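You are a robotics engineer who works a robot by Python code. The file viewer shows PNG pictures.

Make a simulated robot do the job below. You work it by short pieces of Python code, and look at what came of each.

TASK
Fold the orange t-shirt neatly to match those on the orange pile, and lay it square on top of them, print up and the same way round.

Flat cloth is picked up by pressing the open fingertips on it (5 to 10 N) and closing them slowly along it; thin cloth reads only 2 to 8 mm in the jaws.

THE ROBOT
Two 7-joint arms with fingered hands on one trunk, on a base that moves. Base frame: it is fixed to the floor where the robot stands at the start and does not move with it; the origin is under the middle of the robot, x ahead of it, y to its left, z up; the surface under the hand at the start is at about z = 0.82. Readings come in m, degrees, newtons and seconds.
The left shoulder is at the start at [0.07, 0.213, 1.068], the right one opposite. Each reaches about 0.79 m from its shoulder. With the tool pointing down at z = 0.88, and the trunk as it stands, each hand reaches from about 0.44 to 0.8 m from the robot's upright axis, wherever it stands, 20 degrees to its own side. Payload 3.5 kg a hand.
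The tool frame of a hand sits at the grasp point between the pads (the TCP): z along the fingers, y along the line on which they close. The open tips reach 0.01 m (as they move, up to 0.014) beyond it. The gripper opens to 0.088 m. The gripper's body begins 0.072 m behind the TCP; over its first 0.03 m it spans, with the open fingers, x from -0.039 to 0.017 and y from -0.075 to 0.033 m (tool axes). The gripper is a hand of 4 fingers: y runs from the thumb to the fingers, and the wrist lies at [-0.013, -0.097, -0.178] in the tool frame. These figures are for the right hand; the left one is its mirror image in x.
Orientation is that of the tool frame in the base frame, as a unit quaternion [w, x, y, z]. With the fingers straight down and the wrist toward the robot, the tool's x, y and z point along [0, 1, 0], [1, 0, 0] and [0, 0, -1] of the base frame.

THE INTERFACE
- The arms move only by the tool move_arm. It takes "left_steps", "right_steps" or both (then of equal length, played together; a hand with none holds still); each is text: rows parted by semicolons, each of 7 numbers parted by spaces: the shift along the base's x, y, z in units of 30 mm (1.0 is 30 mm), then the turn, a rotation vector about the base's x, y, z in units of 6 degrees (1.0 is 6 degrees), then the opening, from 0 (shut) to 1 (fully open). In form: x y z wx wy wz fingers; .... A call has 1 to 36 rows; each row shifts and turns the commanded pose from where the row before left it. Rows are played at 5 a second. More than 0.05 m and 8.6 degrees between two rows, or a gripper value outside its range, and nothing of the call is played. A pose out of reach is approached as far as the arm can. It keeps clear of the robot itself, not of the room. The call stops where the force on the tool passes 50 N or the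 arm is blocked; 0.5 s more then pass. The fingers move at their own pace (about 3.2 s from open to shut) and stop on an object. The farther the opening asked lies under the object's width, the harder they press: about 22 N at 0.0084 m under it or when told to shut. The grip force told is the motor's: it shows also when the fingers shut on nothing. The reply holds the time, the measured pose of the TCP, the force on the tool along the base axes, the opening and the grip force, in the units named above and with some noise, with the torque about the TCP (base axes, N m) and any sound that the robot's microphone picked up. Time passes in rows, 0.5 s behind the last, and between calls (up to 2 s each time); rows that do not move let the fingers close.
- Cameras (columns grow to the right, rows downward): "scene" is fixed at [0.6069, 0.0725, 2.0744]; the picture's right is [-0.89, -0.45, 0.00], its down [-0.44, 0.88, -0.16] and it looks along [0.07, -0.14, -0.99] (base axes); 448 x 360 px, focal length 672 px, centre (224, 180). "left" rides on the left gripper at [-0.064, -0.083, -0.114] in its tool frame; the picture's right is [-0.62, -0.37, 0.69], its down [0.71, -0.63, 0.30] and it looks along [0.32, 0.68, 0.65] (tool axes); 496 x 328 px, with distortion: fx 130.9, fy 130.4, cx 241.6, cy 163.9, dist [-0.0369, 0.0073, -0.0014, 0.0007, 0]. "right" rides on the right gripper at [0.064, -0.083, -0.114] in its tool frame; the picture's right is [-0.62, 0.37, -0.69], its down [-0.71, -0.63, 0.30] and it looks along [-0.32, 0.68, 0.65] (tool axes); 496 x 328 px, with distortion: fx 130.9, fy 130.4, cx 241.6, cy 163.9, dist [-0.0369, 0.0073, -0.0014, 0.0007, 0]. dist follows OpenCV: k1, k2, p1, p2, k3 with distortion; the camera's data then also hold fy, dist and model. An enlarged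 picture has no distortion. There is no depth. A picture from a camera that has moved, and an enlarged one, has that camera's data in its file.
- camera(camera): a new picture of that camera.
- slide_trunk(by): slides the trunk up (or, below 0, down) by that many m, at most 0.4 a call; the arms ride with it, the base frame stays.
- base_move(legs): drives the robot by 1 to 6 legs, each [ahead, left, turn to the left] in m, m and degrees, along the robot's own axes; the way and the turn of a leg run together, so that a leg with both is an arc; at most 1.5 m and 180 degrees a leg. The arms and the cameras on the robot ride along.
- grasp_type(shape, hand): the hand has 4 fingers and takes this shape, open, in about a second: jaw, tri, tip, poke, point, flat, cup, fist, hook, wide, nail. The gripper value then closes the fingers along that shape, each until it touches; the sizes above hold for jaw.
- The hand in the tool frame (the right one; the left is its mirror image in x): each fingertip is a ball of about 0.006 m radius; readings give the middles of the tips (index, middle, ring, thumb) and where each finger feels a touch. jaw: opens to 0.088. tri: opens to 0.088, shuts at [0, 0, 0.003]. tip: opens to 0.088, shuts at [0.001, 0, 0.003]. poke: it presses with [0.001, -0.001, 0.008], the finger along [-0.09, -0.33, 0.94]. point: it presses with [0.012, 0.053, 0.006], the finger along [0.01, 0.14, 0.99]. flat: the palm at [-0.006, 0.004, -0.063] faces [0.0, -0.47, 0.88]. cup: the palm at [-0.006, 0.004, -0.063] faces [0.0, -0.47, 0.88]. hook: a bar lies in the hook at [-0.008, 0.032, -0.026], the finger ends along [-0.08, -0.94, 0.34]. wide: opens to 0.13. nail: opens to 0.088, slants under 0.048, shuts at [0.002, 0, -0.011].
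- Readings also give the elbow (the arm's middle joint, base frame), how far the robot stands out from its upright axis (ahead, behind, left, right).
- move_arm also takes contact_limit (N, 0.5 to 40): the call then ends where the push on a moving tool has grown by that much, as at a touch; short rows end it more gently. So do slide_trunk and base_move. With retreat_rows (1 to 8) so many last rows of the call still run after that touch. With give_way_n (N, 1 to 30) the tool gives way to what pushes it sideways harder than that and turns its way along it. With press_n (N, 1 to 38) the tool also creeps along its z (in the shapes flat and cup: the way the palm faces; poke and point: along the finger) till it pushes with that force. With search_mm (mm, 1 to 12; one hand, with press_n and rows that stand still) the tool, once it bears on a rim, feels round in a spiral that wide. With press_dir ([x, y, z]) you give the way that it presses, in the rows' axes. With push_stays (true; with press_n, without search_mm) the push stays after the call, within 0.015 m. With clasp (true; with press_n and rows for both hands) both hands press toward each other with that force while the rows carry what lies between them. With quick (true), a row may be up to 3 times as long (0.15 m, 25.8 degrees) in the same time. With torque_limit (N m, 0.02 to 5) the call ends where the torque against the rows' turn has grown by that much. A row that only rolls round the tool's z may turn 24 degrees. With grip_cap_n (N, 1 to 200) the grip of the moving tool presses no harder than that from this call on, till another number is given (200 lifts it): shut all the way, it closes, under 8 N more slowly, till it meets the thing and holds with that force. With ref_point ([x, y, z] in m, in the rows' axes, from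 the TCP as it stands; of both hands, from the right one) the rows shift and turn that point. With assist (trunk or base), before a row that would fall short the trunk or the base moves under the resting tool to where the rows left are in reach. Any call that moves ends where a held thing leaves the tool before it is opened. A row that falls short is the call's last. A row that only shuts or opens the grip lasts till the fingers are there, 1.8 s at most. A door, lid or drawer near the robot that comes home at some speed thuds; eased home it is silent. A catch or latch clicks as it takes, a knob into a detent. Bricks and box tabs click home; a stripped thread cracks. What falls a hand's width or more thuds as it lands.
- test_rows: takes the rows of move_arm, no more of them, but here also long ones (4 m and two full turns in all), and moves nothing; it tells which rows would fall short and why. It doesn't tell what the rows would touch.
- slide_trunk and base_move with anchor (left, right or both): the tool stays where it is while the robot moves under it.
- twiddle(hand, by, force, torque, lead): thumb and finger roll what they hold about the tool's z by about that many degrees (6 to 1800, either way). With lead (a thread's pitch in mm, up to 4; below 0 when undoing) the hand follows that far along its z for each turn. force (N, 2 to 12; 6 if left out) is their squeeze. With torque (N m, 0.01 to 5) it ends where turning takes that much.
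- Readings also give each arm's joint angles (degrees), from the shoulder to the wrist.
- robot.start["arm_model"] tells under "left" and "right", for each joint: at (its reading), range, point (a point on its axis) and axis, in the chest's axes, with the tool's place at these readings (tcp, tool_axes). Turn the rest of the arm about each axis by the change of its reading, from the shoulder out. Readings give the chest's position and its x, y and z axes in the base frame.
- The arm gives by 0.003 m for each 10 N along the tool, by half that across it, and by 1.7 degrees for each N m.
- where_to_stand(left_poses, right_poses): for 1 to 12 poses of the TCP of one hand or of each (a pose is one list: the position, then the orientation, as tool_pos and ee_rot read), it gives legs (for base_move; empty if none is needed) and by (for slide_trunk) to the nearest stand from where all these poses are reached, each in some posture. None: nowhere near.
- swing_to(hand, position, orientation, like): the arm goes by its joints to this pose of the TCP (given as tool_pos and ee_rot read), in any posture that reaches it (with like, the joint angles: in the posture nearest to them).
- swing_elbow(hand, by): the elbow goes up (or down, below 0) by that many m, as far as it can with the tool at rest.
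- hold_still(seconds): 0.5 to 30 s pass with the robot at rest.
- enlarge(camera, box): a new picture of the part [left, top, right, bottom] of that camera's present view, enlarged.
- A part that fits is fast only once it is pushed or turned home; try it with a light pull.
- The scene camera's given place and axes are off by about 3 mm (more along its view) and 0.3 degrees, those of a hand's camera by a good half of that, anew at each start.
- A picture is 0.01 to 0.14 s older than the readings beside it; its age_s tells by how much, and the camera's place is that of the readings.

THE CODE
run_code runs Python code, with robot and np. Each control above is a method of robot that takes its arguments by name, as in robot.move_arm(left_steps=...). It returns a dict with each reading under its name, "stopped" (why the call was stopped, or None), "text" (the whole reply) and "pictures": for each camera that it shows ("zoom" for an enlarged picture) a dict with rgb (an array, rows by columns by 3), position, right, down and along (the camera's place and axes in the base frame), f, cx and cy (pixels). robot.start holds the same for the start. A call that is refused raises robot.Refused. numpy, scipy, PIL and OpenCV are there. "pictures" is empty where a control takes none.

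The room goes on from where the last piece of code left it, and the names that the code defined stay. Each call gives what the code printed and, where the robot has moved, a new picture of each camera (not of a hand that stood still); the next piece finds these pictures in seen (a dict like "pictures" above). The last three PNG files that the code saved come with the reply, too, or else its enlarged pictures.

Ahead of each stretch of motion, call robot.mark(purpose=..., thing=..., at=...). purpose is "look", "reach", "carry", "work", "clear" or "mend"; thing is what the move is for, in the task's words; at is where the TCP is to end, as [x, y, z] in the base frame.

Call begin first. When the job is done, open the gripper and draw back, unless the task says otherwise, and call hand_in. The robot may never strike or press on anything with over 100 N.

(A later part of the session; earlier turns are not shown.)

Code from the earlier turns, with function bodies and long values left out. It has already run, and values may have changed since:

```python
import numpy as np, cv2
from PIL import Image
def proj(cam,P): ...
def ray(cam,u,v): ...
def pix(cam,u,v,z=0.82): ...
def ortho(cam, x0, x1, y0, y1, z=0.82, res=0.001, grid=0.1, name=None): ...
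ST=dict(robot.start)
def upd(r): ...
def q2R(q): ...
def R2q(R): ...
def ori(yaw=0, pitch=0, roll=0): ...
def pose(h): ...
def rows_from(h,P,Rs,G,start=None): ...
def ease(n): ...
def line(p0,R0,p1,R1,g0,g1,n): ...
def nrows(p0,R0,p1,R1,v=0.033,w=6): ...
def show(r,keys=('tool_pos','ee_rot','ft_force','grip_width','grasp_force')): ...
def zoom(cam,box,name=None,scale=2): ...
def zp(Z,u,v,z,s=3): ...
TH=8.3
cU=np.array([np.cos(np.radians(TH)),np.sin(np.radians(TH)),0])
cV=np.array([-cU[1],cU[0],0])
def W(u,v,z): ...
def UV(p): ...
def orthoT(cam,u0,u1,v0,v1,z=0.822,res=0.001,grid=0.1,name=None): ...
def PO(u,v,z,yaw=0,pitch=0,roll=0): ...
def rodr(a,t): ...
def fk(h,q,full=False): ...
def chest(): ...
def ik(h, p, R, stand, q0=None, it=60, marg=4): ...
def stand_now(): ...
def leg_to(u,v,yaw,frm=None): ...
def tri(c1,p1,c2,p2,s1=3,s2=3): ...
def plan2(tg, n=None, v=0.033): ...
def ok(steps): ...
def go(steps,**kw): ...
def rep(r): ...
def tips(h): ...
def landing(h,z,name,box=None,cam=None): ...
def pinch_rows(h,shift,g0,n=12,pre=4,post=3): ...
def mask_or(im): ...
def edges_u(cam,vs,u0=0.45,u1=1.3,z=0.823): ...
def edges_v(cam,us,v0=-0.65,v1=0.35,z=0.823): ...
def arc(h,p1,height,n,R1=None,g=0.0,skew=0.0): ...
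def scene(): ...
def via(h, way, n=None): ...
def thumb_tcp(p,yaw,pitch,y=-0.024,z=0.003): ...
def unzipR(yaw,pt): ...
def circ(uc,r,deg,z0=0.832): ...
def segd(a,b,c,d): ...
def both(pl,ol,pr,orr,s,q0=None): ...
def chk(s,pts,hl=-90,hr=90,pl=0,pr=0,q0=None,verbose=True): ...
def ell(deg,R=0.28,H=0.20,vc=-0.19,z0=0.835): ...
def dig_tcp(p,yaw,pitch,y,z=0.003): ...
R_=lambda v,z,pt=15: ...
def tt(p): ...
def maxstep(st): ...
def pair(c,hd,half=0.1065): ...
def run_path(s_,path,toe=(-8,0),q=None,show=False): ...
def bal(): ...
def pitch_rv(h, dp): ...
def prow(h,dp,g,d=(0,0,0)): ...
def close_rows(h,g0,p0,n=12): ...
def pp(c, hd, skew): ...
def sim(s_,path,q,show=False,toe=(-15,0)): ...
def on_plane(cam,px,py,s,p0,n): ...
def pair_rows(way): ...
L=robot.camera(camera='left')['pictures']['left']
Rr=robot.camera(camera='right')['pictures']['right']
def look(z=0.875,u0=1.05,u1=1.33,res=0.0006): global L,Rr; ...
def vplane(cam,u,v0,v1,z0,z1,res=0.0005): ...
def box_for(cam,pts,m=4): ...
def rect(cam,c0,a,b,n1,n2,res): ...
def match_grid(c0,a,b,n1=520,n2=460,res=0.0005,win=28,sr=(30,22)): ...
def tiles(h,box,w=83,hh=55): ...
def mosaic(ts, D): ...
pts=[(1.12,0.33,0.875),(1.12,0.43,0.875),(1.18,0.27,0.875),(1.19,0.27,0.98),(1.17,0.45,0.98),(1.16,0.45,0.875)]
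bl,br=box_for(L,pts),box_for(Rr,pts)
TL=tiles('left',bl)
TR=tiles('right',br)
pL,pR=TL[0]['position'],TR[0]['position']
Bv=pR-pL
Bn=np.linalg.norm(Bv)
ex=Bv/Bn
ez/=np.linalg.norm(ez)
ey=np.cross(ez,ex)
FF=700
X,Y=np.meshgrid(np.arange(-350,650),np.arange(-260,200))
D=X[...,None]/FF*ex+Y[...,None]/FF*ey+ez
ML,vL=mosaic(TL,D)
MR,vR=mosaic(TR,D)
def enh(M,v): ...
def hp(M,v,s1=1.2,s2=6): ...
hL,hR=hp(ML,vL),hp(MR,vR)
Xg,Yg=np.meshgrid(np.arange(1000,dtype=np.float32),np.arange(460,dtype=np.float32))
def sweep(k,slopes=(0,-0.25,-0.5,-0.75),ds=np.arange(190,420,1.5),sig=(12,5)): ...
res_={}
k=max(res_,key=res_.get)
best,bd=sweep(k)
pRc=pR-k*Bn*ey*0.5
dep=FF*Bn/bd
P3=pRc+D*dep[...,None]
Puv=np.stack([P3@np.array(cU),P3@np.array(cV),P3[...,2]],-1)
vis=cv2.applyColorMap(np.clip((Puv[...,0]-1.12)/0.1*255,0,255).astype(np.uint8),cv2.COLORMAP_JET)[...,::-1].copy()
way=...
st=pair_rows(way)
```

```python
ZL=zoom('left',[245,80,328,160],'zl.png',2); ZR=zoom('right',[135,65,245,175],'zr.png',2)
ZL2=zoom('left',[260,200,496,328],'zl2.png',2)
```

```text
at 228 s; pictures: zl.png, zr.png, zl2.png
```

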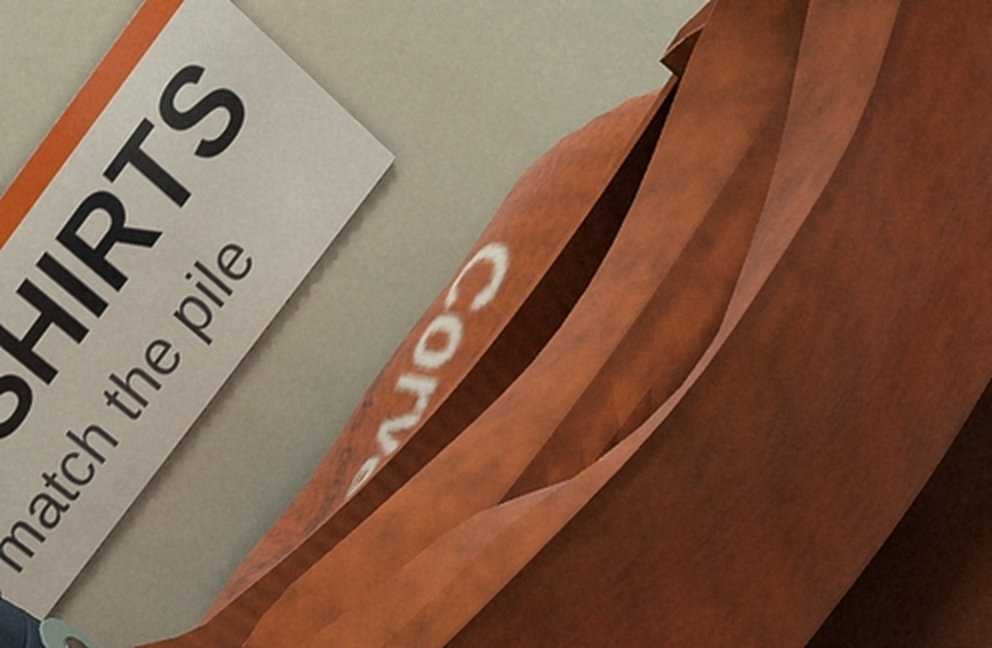

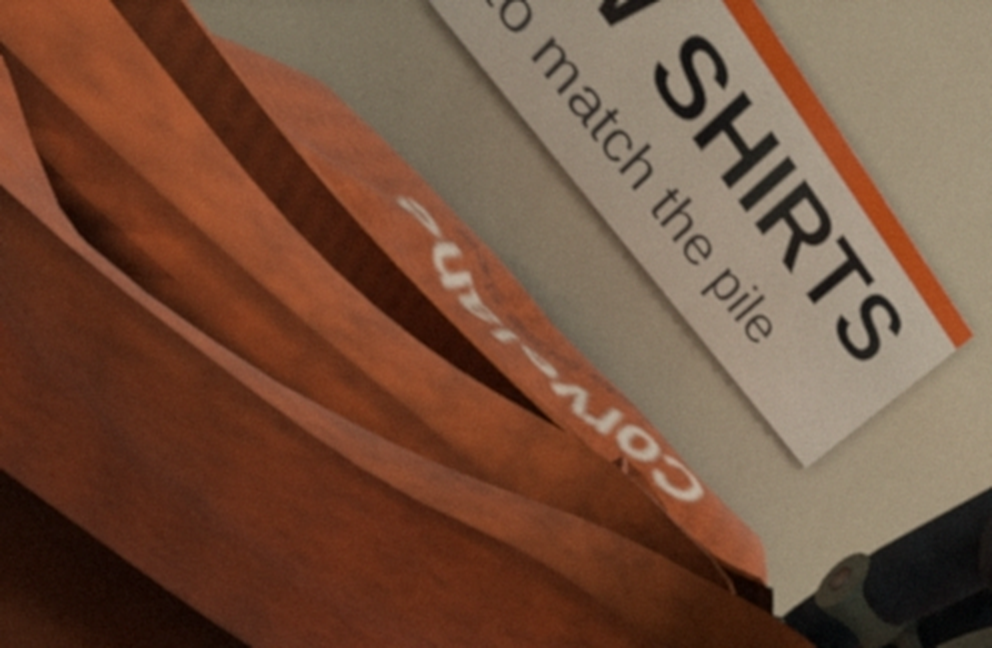

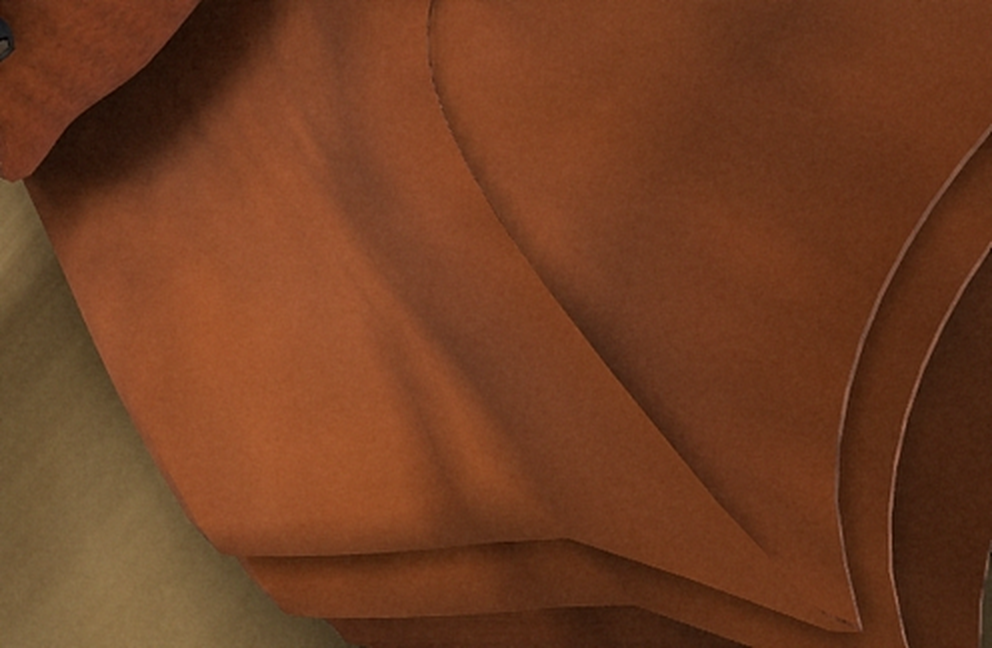

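```python
print('sign corner',tri(ZL,(394,159),ZR,(805,467),2,2))
print('o',tri(ZL,(437,345),ZR,(639,443),2,2)); print('C back',tri(ZL,(498,250),ZR,(700,495),2,2))
print('v bottom',tri(ZL,(380,432),ZR,(562,380),2,2))
print('far corner R', tri(ZL,(540,160),ZR,(762,545),2,2))
for z in (0.865,0.872,0.88):
    print(z,[UV(zp(ZL2,*p,z,2))[:2].round(3) for p in [(860,630),(565,538),(222,552),(100,350),(25,180),(430,40)]])
```

```text
sign corner (array([1.2489, 0.2925, 0.9638]), 0.0045)
o (array([1.169 , 0.3618, 0.9241]), 0.0032)
C back (array([1.1634, 0.3301, 0.9296]), 0.0019)
v bottom (array([1.1516, 0.3986, 0.924 ]), 0.0059)
far corner R (array([1.1822, 0.2913, 0.9322]), 0.0035)
0.865 [array([0.868, 0.483]), array([0.885, 0.499]), array([0.91 , 0.549]), array([0.956, 0.555]), array([1.031, 0.554]), array([0.945, 0.437])]
0.872 [array([0.867, 0.483]), array([0.883, 0.498]), array([0.906, 0.546]), array([0.95 , 0.551]), array([1.021, 0.551]), array([0.94 , 0.439])]
0.88 [array([0.865, 0.483]), array([0.88 , 0.497]), array([0.902, 0.542]), array([0.943, 0.547]), array([1.009, 0.546]), array([0.933, 0.441])]
at 228 s; pictures: none, as the robot has not moved
```

```python
way=[(5,(0.966,0.412,0.915),0,34,(-0.010,0.0),-15),(10,(0.950,0.412,0.900),0,35,(-0.010,-0.001),-15)]
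st=pair_rows(way)
robot.mark(purpose='carry',thing='folded orange t-shirt onto the orange pile',at=[float(x) for x in W(0.955,0.315,0.90)])
if ok(st): r=go(st,contact_limit=3)
look(0.895,0.82,1.30,0.0006)
ZL=zoom('left',[245,70,345,170],'zl.png',2); ZR=zoom('right',[120,50,245,175],'zr.png',2)
Image.fromarray(np.hstack([L['rgb'],Rr['rgb']])).resize((1984,656),Image.LANCZOS).save('lr.png')
```

```text
t 230.9 stopped: stopped in row 10 (left hand): the force on the tool changed by as much as was asked; the commanded pose now lies on the row's line, as far along as the tool got
  left [0.9475 0.5104 0.9027] yaw/roll/pitch [-14.8   0.3  34.7] F [1.4, -0.2, 1.6] w 0.0 gf 21.9
  right [0.9574 0.3152 0.9021] yaw/roll/pitch [-0.  -0.2 35.3] F [0.6, 0.8, 1.7] w 0.0 gf 21.9
   ["left joints allow a turn about the tool's z of: [20.0, -110.0]", "right joints allow a turn about the tool's z of: [140.0, -180.0]", "stopped in row 10 (left hand): the force on the tool changed by as much as was asked; the commanded pose now lies on the row's line, as far along as the tool got"]
[0.8021 0.4824 0.9493] [0.8225 0.3801 0.9468]
at 231 s; pictures: scene, right, left, zl.png, zr.png, lr.png
```

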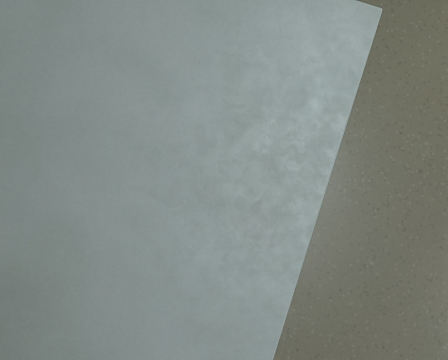

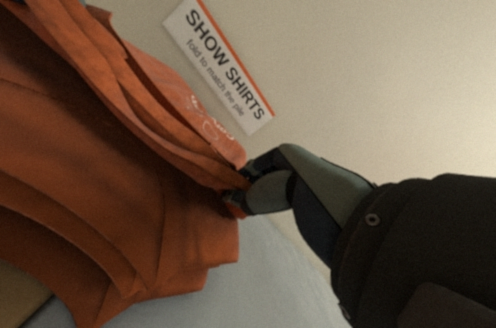

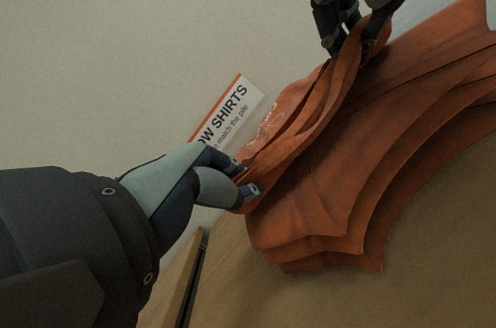

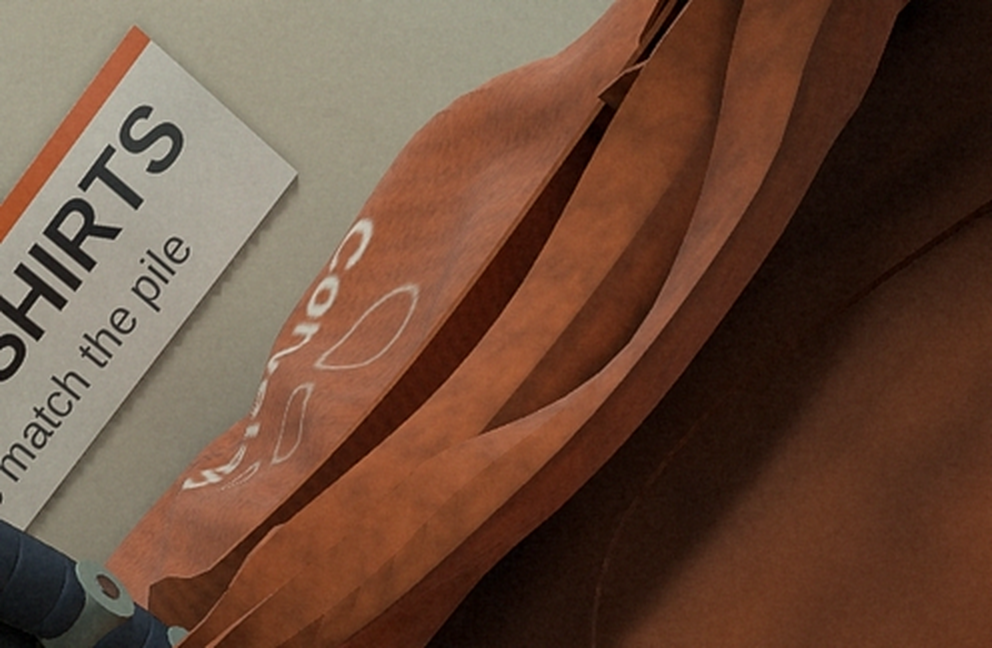

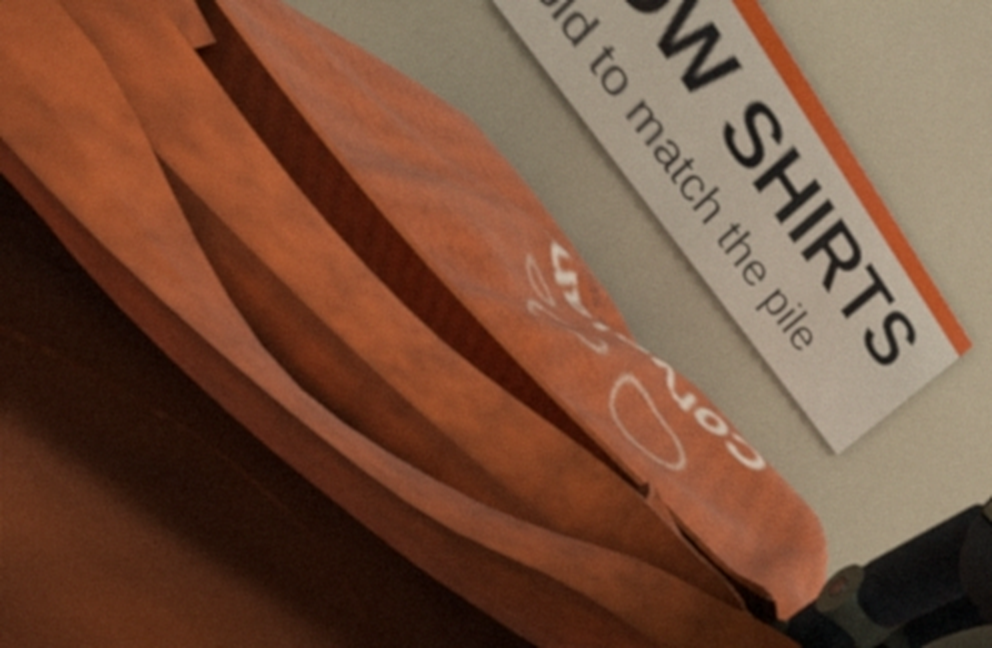

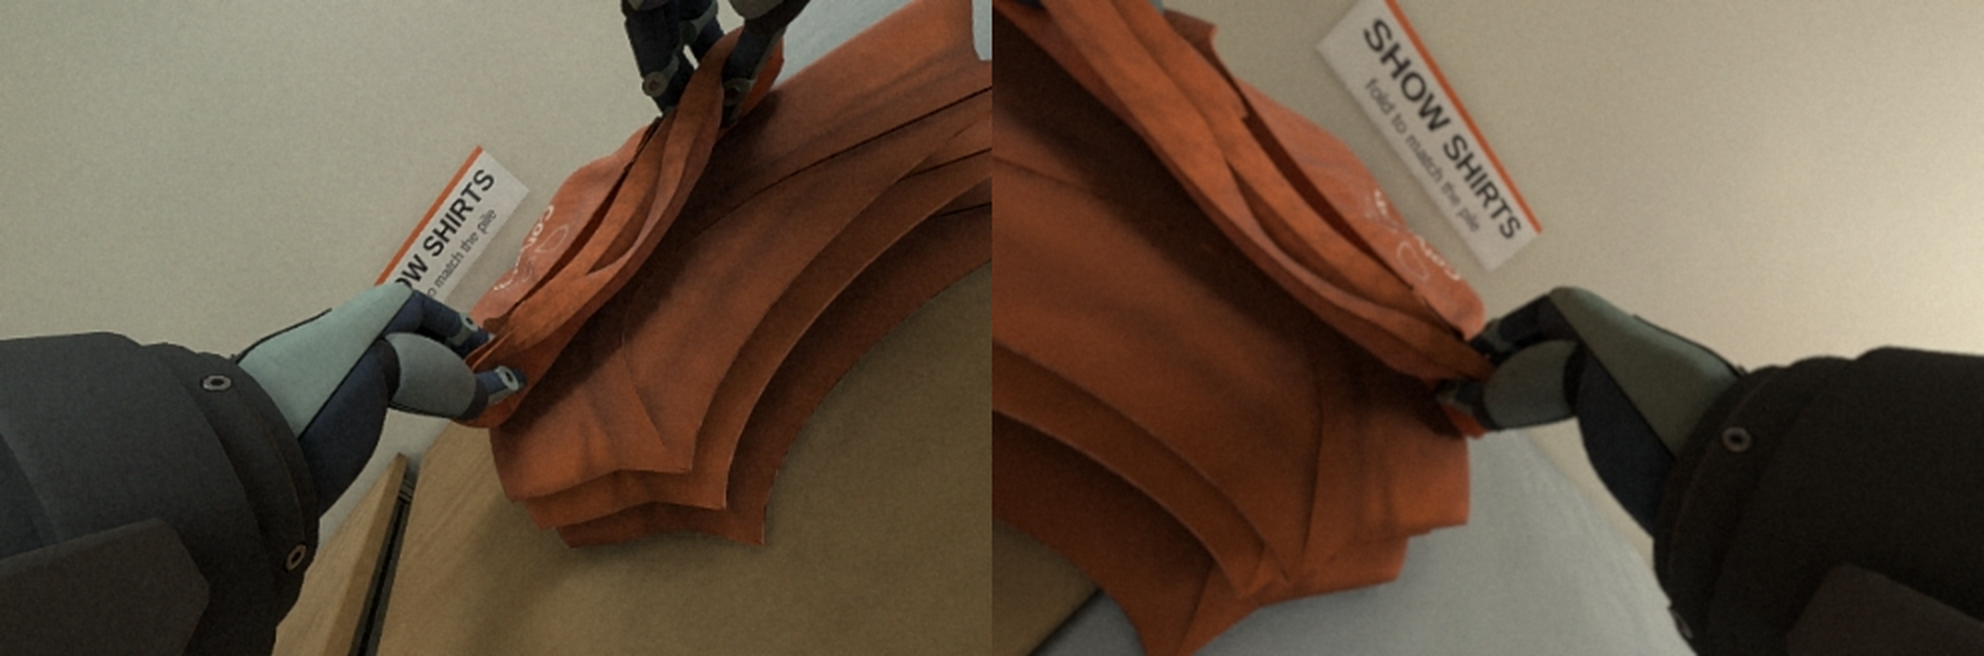

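```python
print('sign corner',tri(ZL,(297,175),ZR,(838,454),2,2))
print('o',tri(ZL,(322,297),ZR,(712,419),2,2)); print('C back',tri(ZL,(368,228),ZR,(760,466),2,2))
print('leaf tip',tri(ZL,(416,287),ZR,(684,468),2,2),tri(ZL,(318,366),ZR,(618,378),2,2)); print('n end',tri(ZL,(186,487),ZR,(556,243),2,2))
print('left collar tip',tri(ZL2,(860,630),L,(691,470),2,2)); print('left shoulder',tri(ZL2,(222,552),L,(515,500),2,2)); print('left seam',tri(ZL2,(565,538),L,(622,468),2,2))
for z in (0.865,0.872,0.88): print(z,'right: tip, shoulder',UV(zp(Rr,1240-992,598,z,2)).round(3),UV(zp(Rr,1467-992,522,z,2)).round(3))
print(ST['left_elbow'],ST['right_elbow'],ST['left_joint angles'],ST['right_joint angles'],stand_now())
```

```text
sign corner (array([1.251 , 0.2916, 0.9631]), 0.0032)
o (array([1.147 , 0.3649, 0.9219]), 0.0027)
C back (array([1.1452, 0.3333, 0.925 ]), 0.0017)
leaf tip (array([1.0931, 0.3598, 0.9035]), 0.0005) (array([1.0921, 0.4017, 0.9104]), 0.0066)
n end (array([1.1376, 0.46  , 0.9188]), 0.0021)
left collar tip (array([0.8698, 0.4831, 0.8597]), 0.0)
left shoulder (array([0.9057, 0.5446, 0.8731]), 0.0008)
left seam (array([0.8859, 0.4991, 0.8626]), 0.0007)
0.865 right: tip, shoulder [0.858 0.352 0.865] [0.912 0.269 0.865]
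0.872 right: tip, shoulder [0.855 0.355 0.872] [0.904 0.279 0.872]
0.88 right: tip, shoulder [0.851 0.357 0.88 ] [0.895 0.289 0.88 ]
[0.7041, 0.831, 1.203] [0.7172, 0.3687, 1.2379] [85.0, -9.9, 51.0, 92.9, 66.6, 78.3, 14.8] [94.4, 20.8, -8.3, 103.6, -77.3, 61.7, -77.5] (np.float64(0.454168676158608), np.float64(0.6173037045056003), -5.700000000000001, 1.2458)
at 231 s; pictures: none, as the robot has not moved
```

```python
way=[(2,(0.949,0.4125,0.9055),0,35,(-0.010,0.0),-15),(6,(0.939,0.4125,0.9045),0,35,(-0.010,0.0),-15)]
st=pair_rows(way)
robot.mark(purpose='carry',thing='folded orange t-shirt onto the orange pile',at=[float(x) for x in W(0.944,0.315,0.9045)])
if ok(st): r=go(st)
ZL=zoom('left',[245,70,345,170],'zl.png',2); ZR=zoom('right',[120,50,245,175],'zr.png',2)
```

```text
t 232.7 stopped: None
  left [0.9343 0.5094 0.9038] yaw/roll/pitch [-14.8   0.1  35. ] F [1.4, 0.1, 0.7] w 0.0 gf 22.2
  right [0.9439 0.315  0.9041] yaw/roll/pitch [ 0.   0.2 35.1] F [0.2, 1.0, 0.7] w 0.0 gf 22.0
   ["left joints allow a turn about the tool's z of: [20.0, -90.0]", "right joints allow a turn about the tool's z of: [130.0, -170.0]"]
at 233 s; pictures: scene, right, left, zl.png, zr.png
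```

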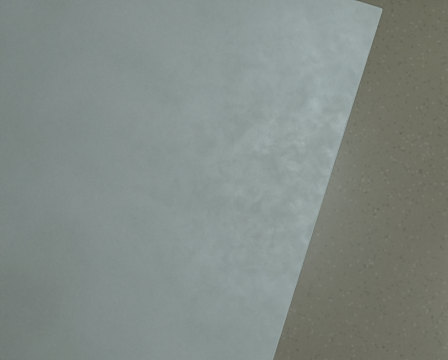

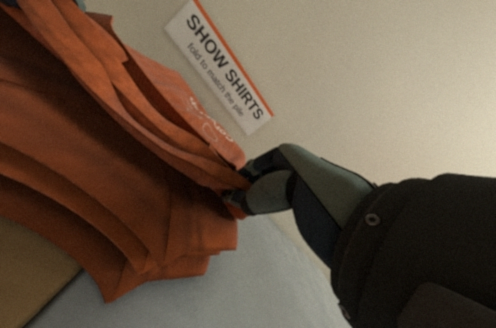

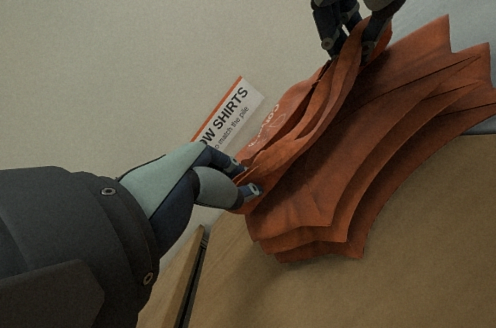

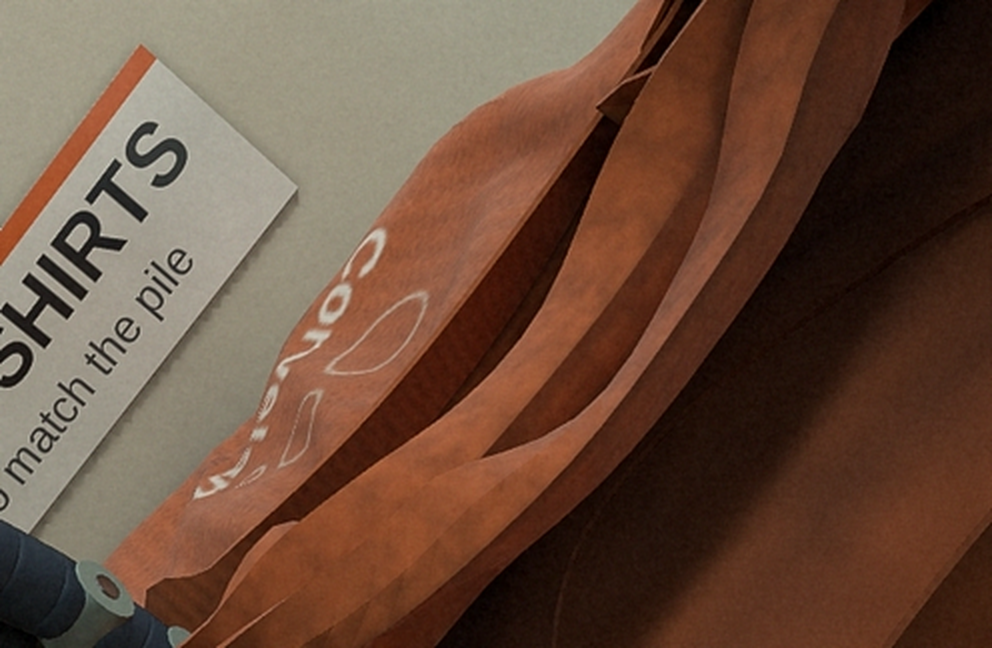

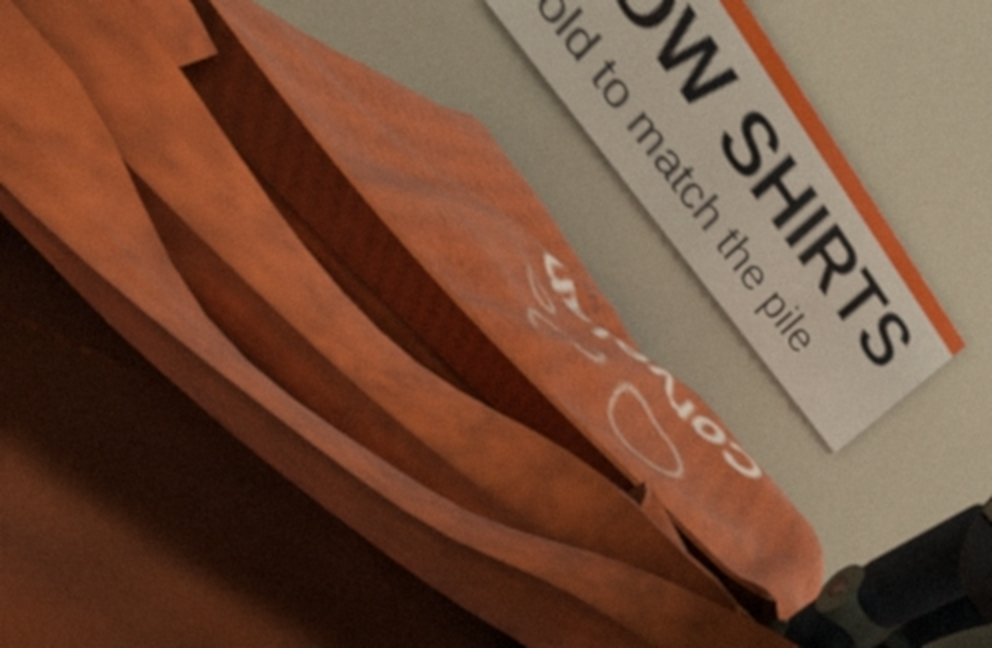

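```python
pl=UV(pose('left')[0]); pr=UV(pose('right')[0])
def rel(h,p,hd):
    f=np.array([np.cos(np.radians(hd)),np.sin(np.radians(hd)),0]); n=9; P=[];G=[]
    for i in range(1,n+1):
        g=0.6*i/n; half=0.044*g
        P.append(W(*(p-f*half*np.cos(np.radians(35))+np.array([0,0,half*np.sin(np.radians(35))+0.002*i/n])))); G.append(g)
    P+= [P[-1]]*1; G+=[0.6]
    return rows_from(h,P,[ori(TH+hd,35)]*len(P),G)
st={'left_steps':rel('left',pl,-15),'right_steps':rel('right',pr,0)}
robot.mark(purpose='clear',thing='folded orange t-shirt',at=[float(x) for x in W(pr[0]-0.022,pr[1],pr[2]+0.017)])
if ok(st): r=go(st)
for h in('left','right'): print(h,[UV(t).round(4) for t in tips(h)])
L=robot.camera(camera='left')['pictures']['left']; Rr=robot.camera(camera='right')['pictures']['right']
Image.fromarray(np.hstack([L['rgb'],Rr['rgb']])).resize((1984,656),Image.LANCZOS).save('lr.png')
ZL=zoom('left',[215,20,440,260],'zl.png',2); ZR=zoom('right',[20,10,280,240],'zr.png',2)
```

```text
t 235.5 stopped: None
  left [0.9132 0.5151 0.9205] yaw/roll/pitch [-15.2  -0.2  35.1] F [0.2, 0.3, -0.7] w 0.0514 gf 0.1
  right [0.9214 0.3155 0.9208] yaw/roll/pitch [-0.1 -0.4 34.7] F [-0.2, 0.4, -0.5] w 0.0533 gf 0.1
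   ["left joints allow a turn about the tool's z of: [20.0, -50.0]", "right joints allow a turn about the tool's z of: [20.0, -180.0]"]
left [array([0.9386, 0.5029, 0.9367]), array([0.9426, 0.5169, 0.9362]), array([0.9447, 0.5315, 0.9384]), array([0.8885, 0.5214, 0.8996])]
right [array([0.9496, 0.3208, 0.9363]), array([0.9494, 0.3065, 0.9368]), array([0.9495, 0.2921, 0.9392]), array([0.8959, 0.3158, 0.8998])]
at 236 s; pictures: scene, right, left, lr.png, zl.png, zr.png
```

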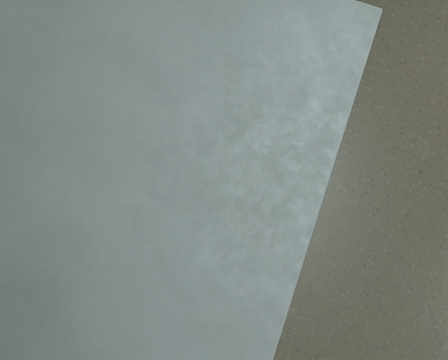

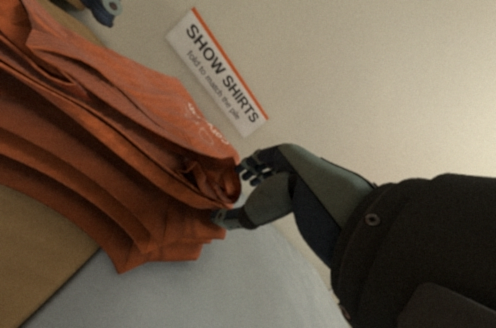

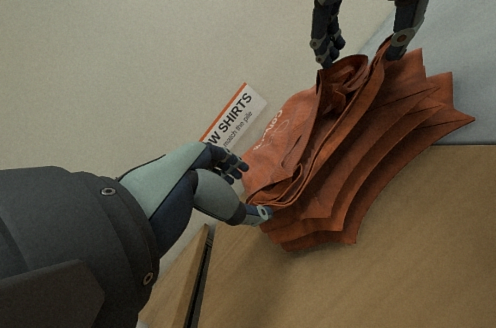

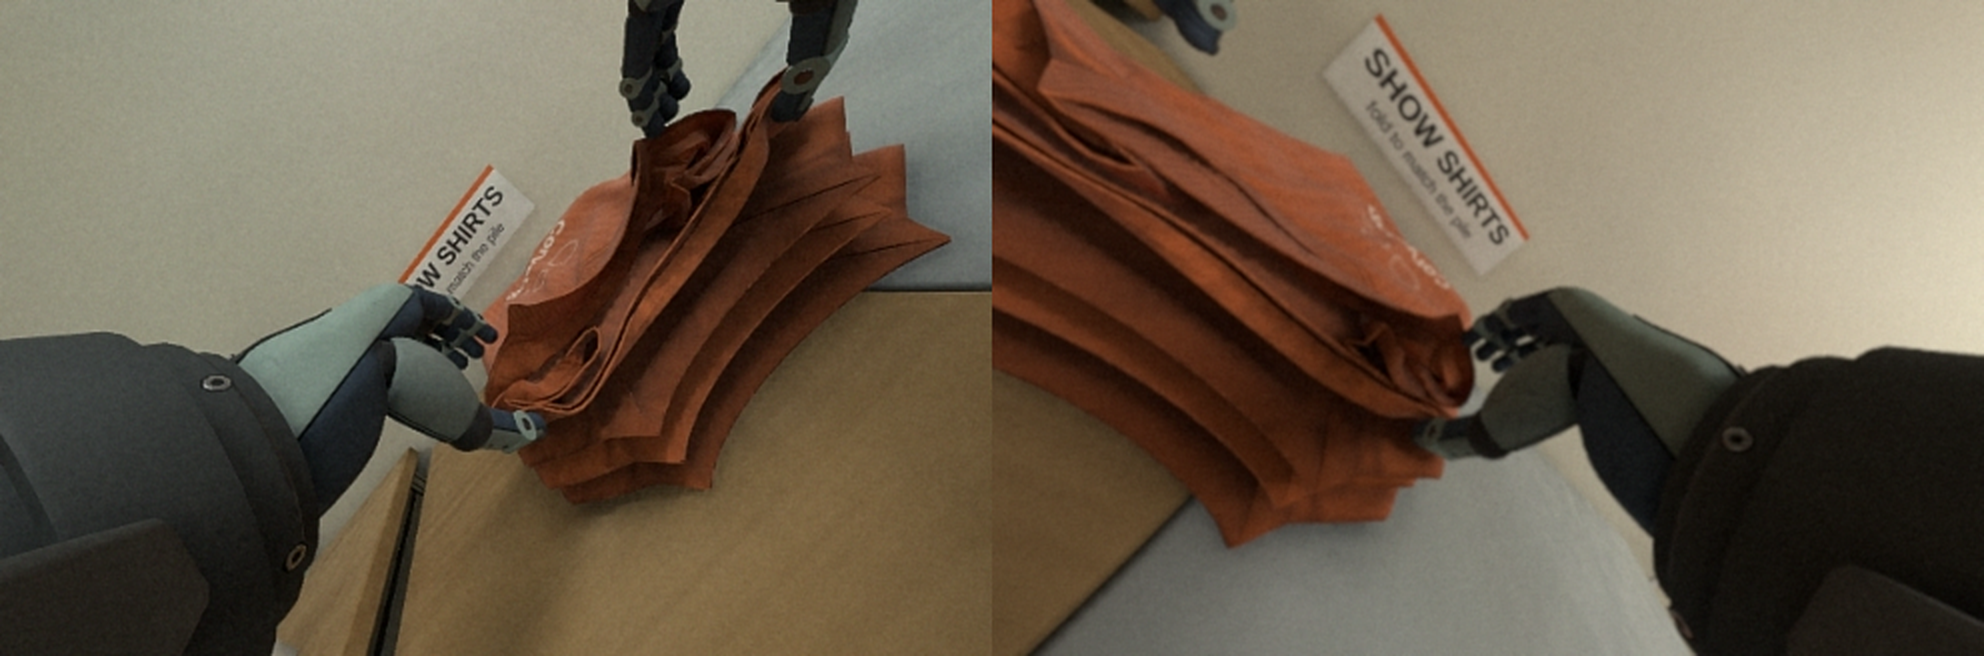

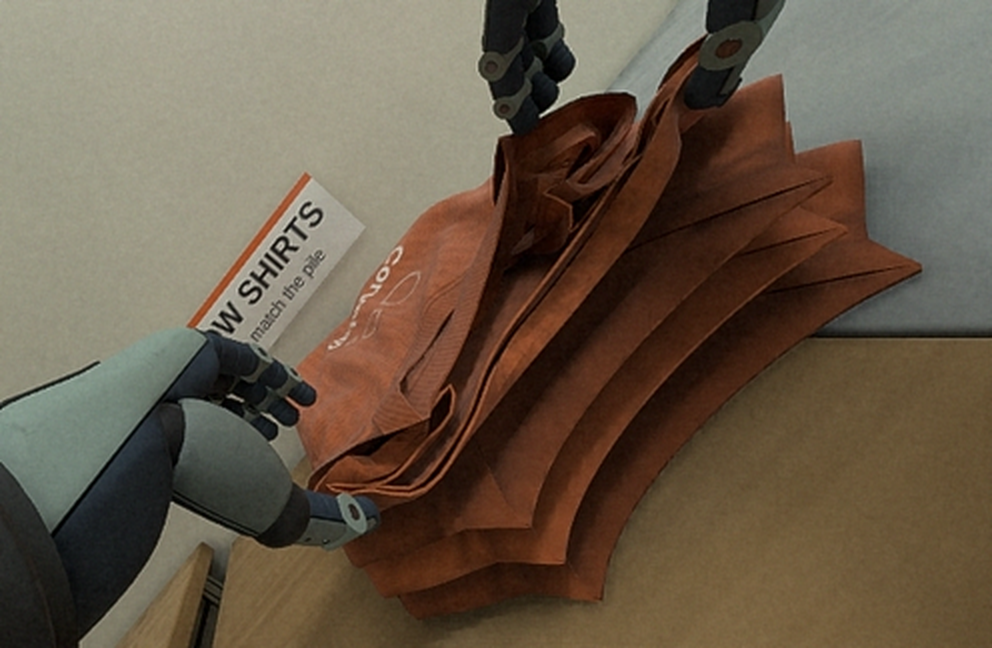

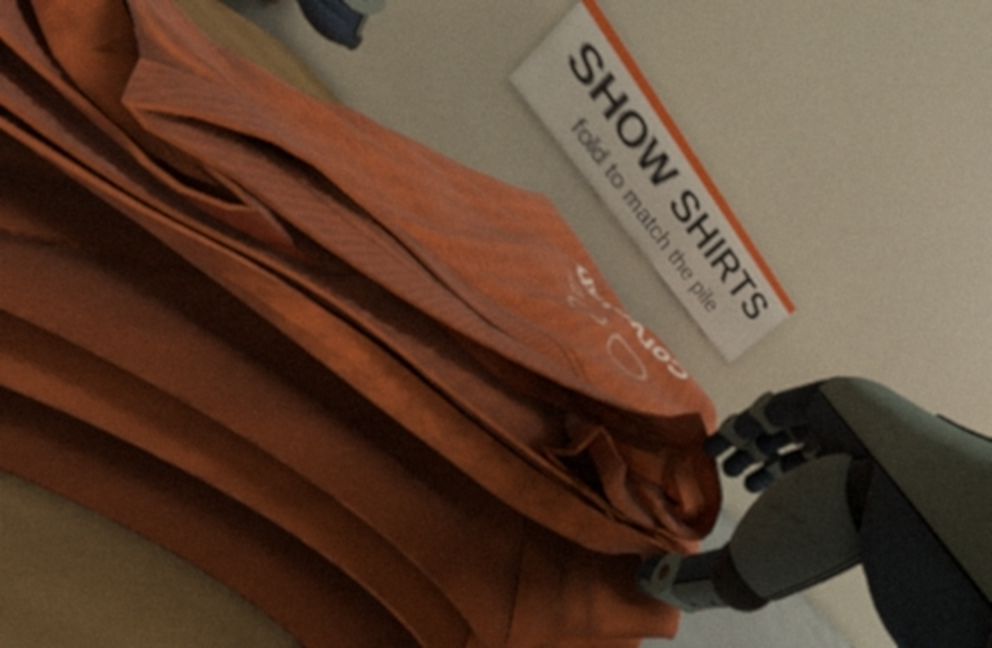

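```python
ZL=zoom('left',[280,20,410,150],'zl.png',2); ZR=zoom('right',[150,120,270,230],'zr.png',2); ZL2=zoom('left',[225,130,335,240],'zl2.png',2)
```

```text
at 236 s; pictures: zl.png, zr.png, zl2.png
```

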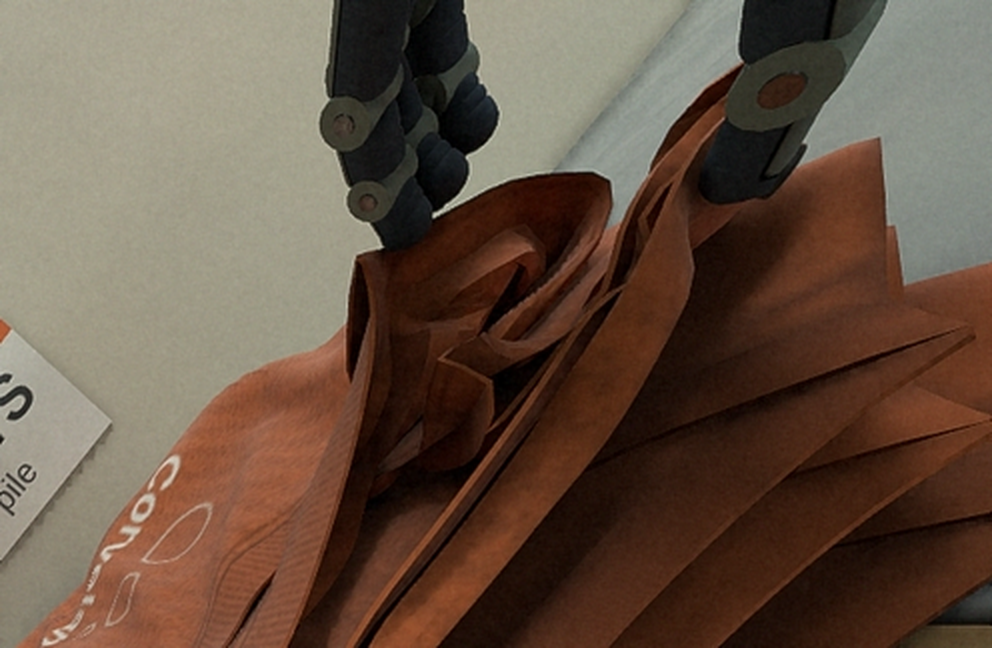

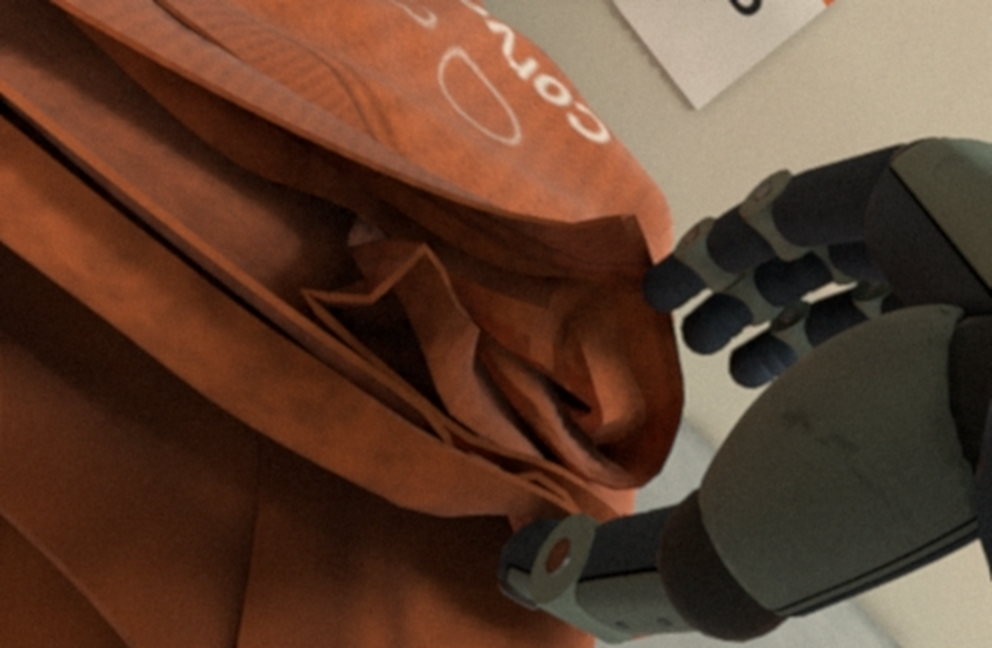

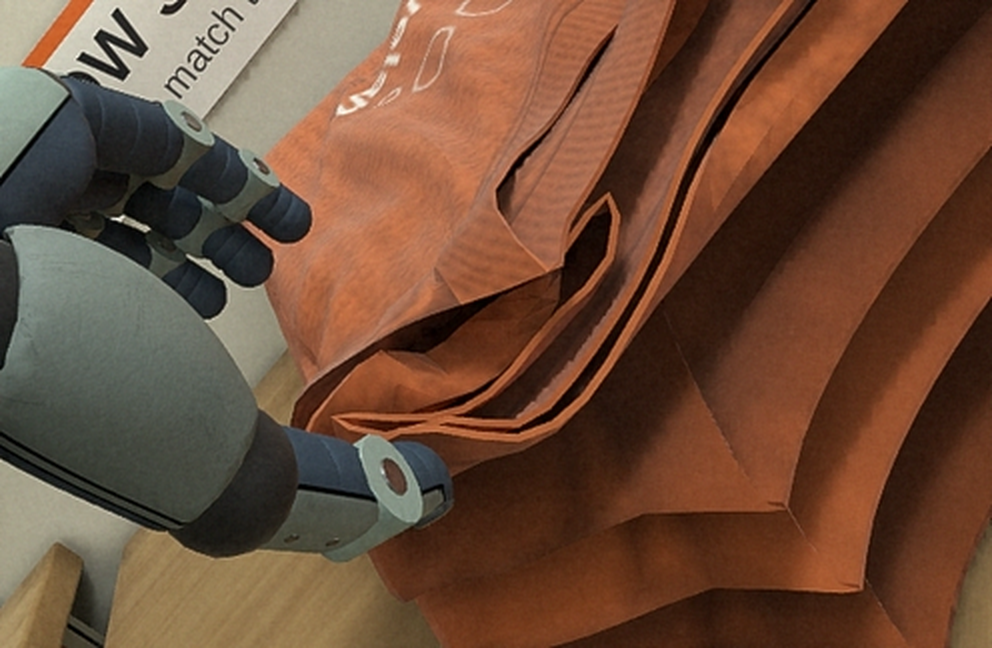

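```python
pl=UV(pose('left')[0]); pr=UV(pose('right')[0])
st={'left_steps':via('left',[(4,(pl[0]-0.022,pl[1]+0.006,pl[2]+0.003),(-15,34),0.6),(12,(0.885,0.53,0.99),(-15,10),0.6)]),
    'right_steps':via('right',[(5,(pr[0]-0.009,pr[1],pr[2]+0.011),(0,35),0.9),(12,(0.935,0.317,0.965),(0,12),0.9)])}
robot.mark(purpose='clear',thing='folded orange t-shirt',at=[float(x) for x in W(0.935,0.317,0.965)])
if ok(st): r=go(st)
for h in('left','right'): print(h,[UV(t).round(4) for t in tips(h)])
L=robot.camera(camera='left')['pictures']['left']; Rr=robot.camera(camera='right')['pictures']['right']
ZL=zoom('left',[220,40,440,270],'zl.png',2); ZR=zoom('right',[40,40,280,260],'zr.png',2)
Image.fromarray(np.hstack([L['rgb'],Rr['rgb']])).resize((1984,656),Image.LANCZOS).save('lr.png')
```

```text
t 239.9 stopped: None
  left [0.8849 0.5287 0.9903] yaw/roll/pitch [-14.6   0.1  10. ] F [0.0, 0.2, 0.0] w 0.0516 gf 0.0
  right [0.9351 0.3171 0.9659] yaw/roll/pitch [ 0.3  0.5 12. ] F [-0.4, 0.1, 0.0] w 0.0804 gf 0.1
   ["left joints allow a turn about the tool's z of: [10.0, -20.0]", "right joints allow a turn about the tool's z of: [250.0, -200.0]"]
left [array([0.9144, 0.5156, 0.9932]), array([0.9182, 0.5297, 0.9927]), array([0.9212, 0.544 , 0.9956]), array([0.8539, 0.5365, 0.9822])]
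right [array([0.9804, 0.3237, 0.9714]), array([0.9812, 0.3085, 0.9714]), array([0.9813, 0.295 , 0.9753]), array([0.891 , 0.3176, 0.9531])]
at 240 s; pictures: scene, right, left, zl.png, zr.png, lr.png
```

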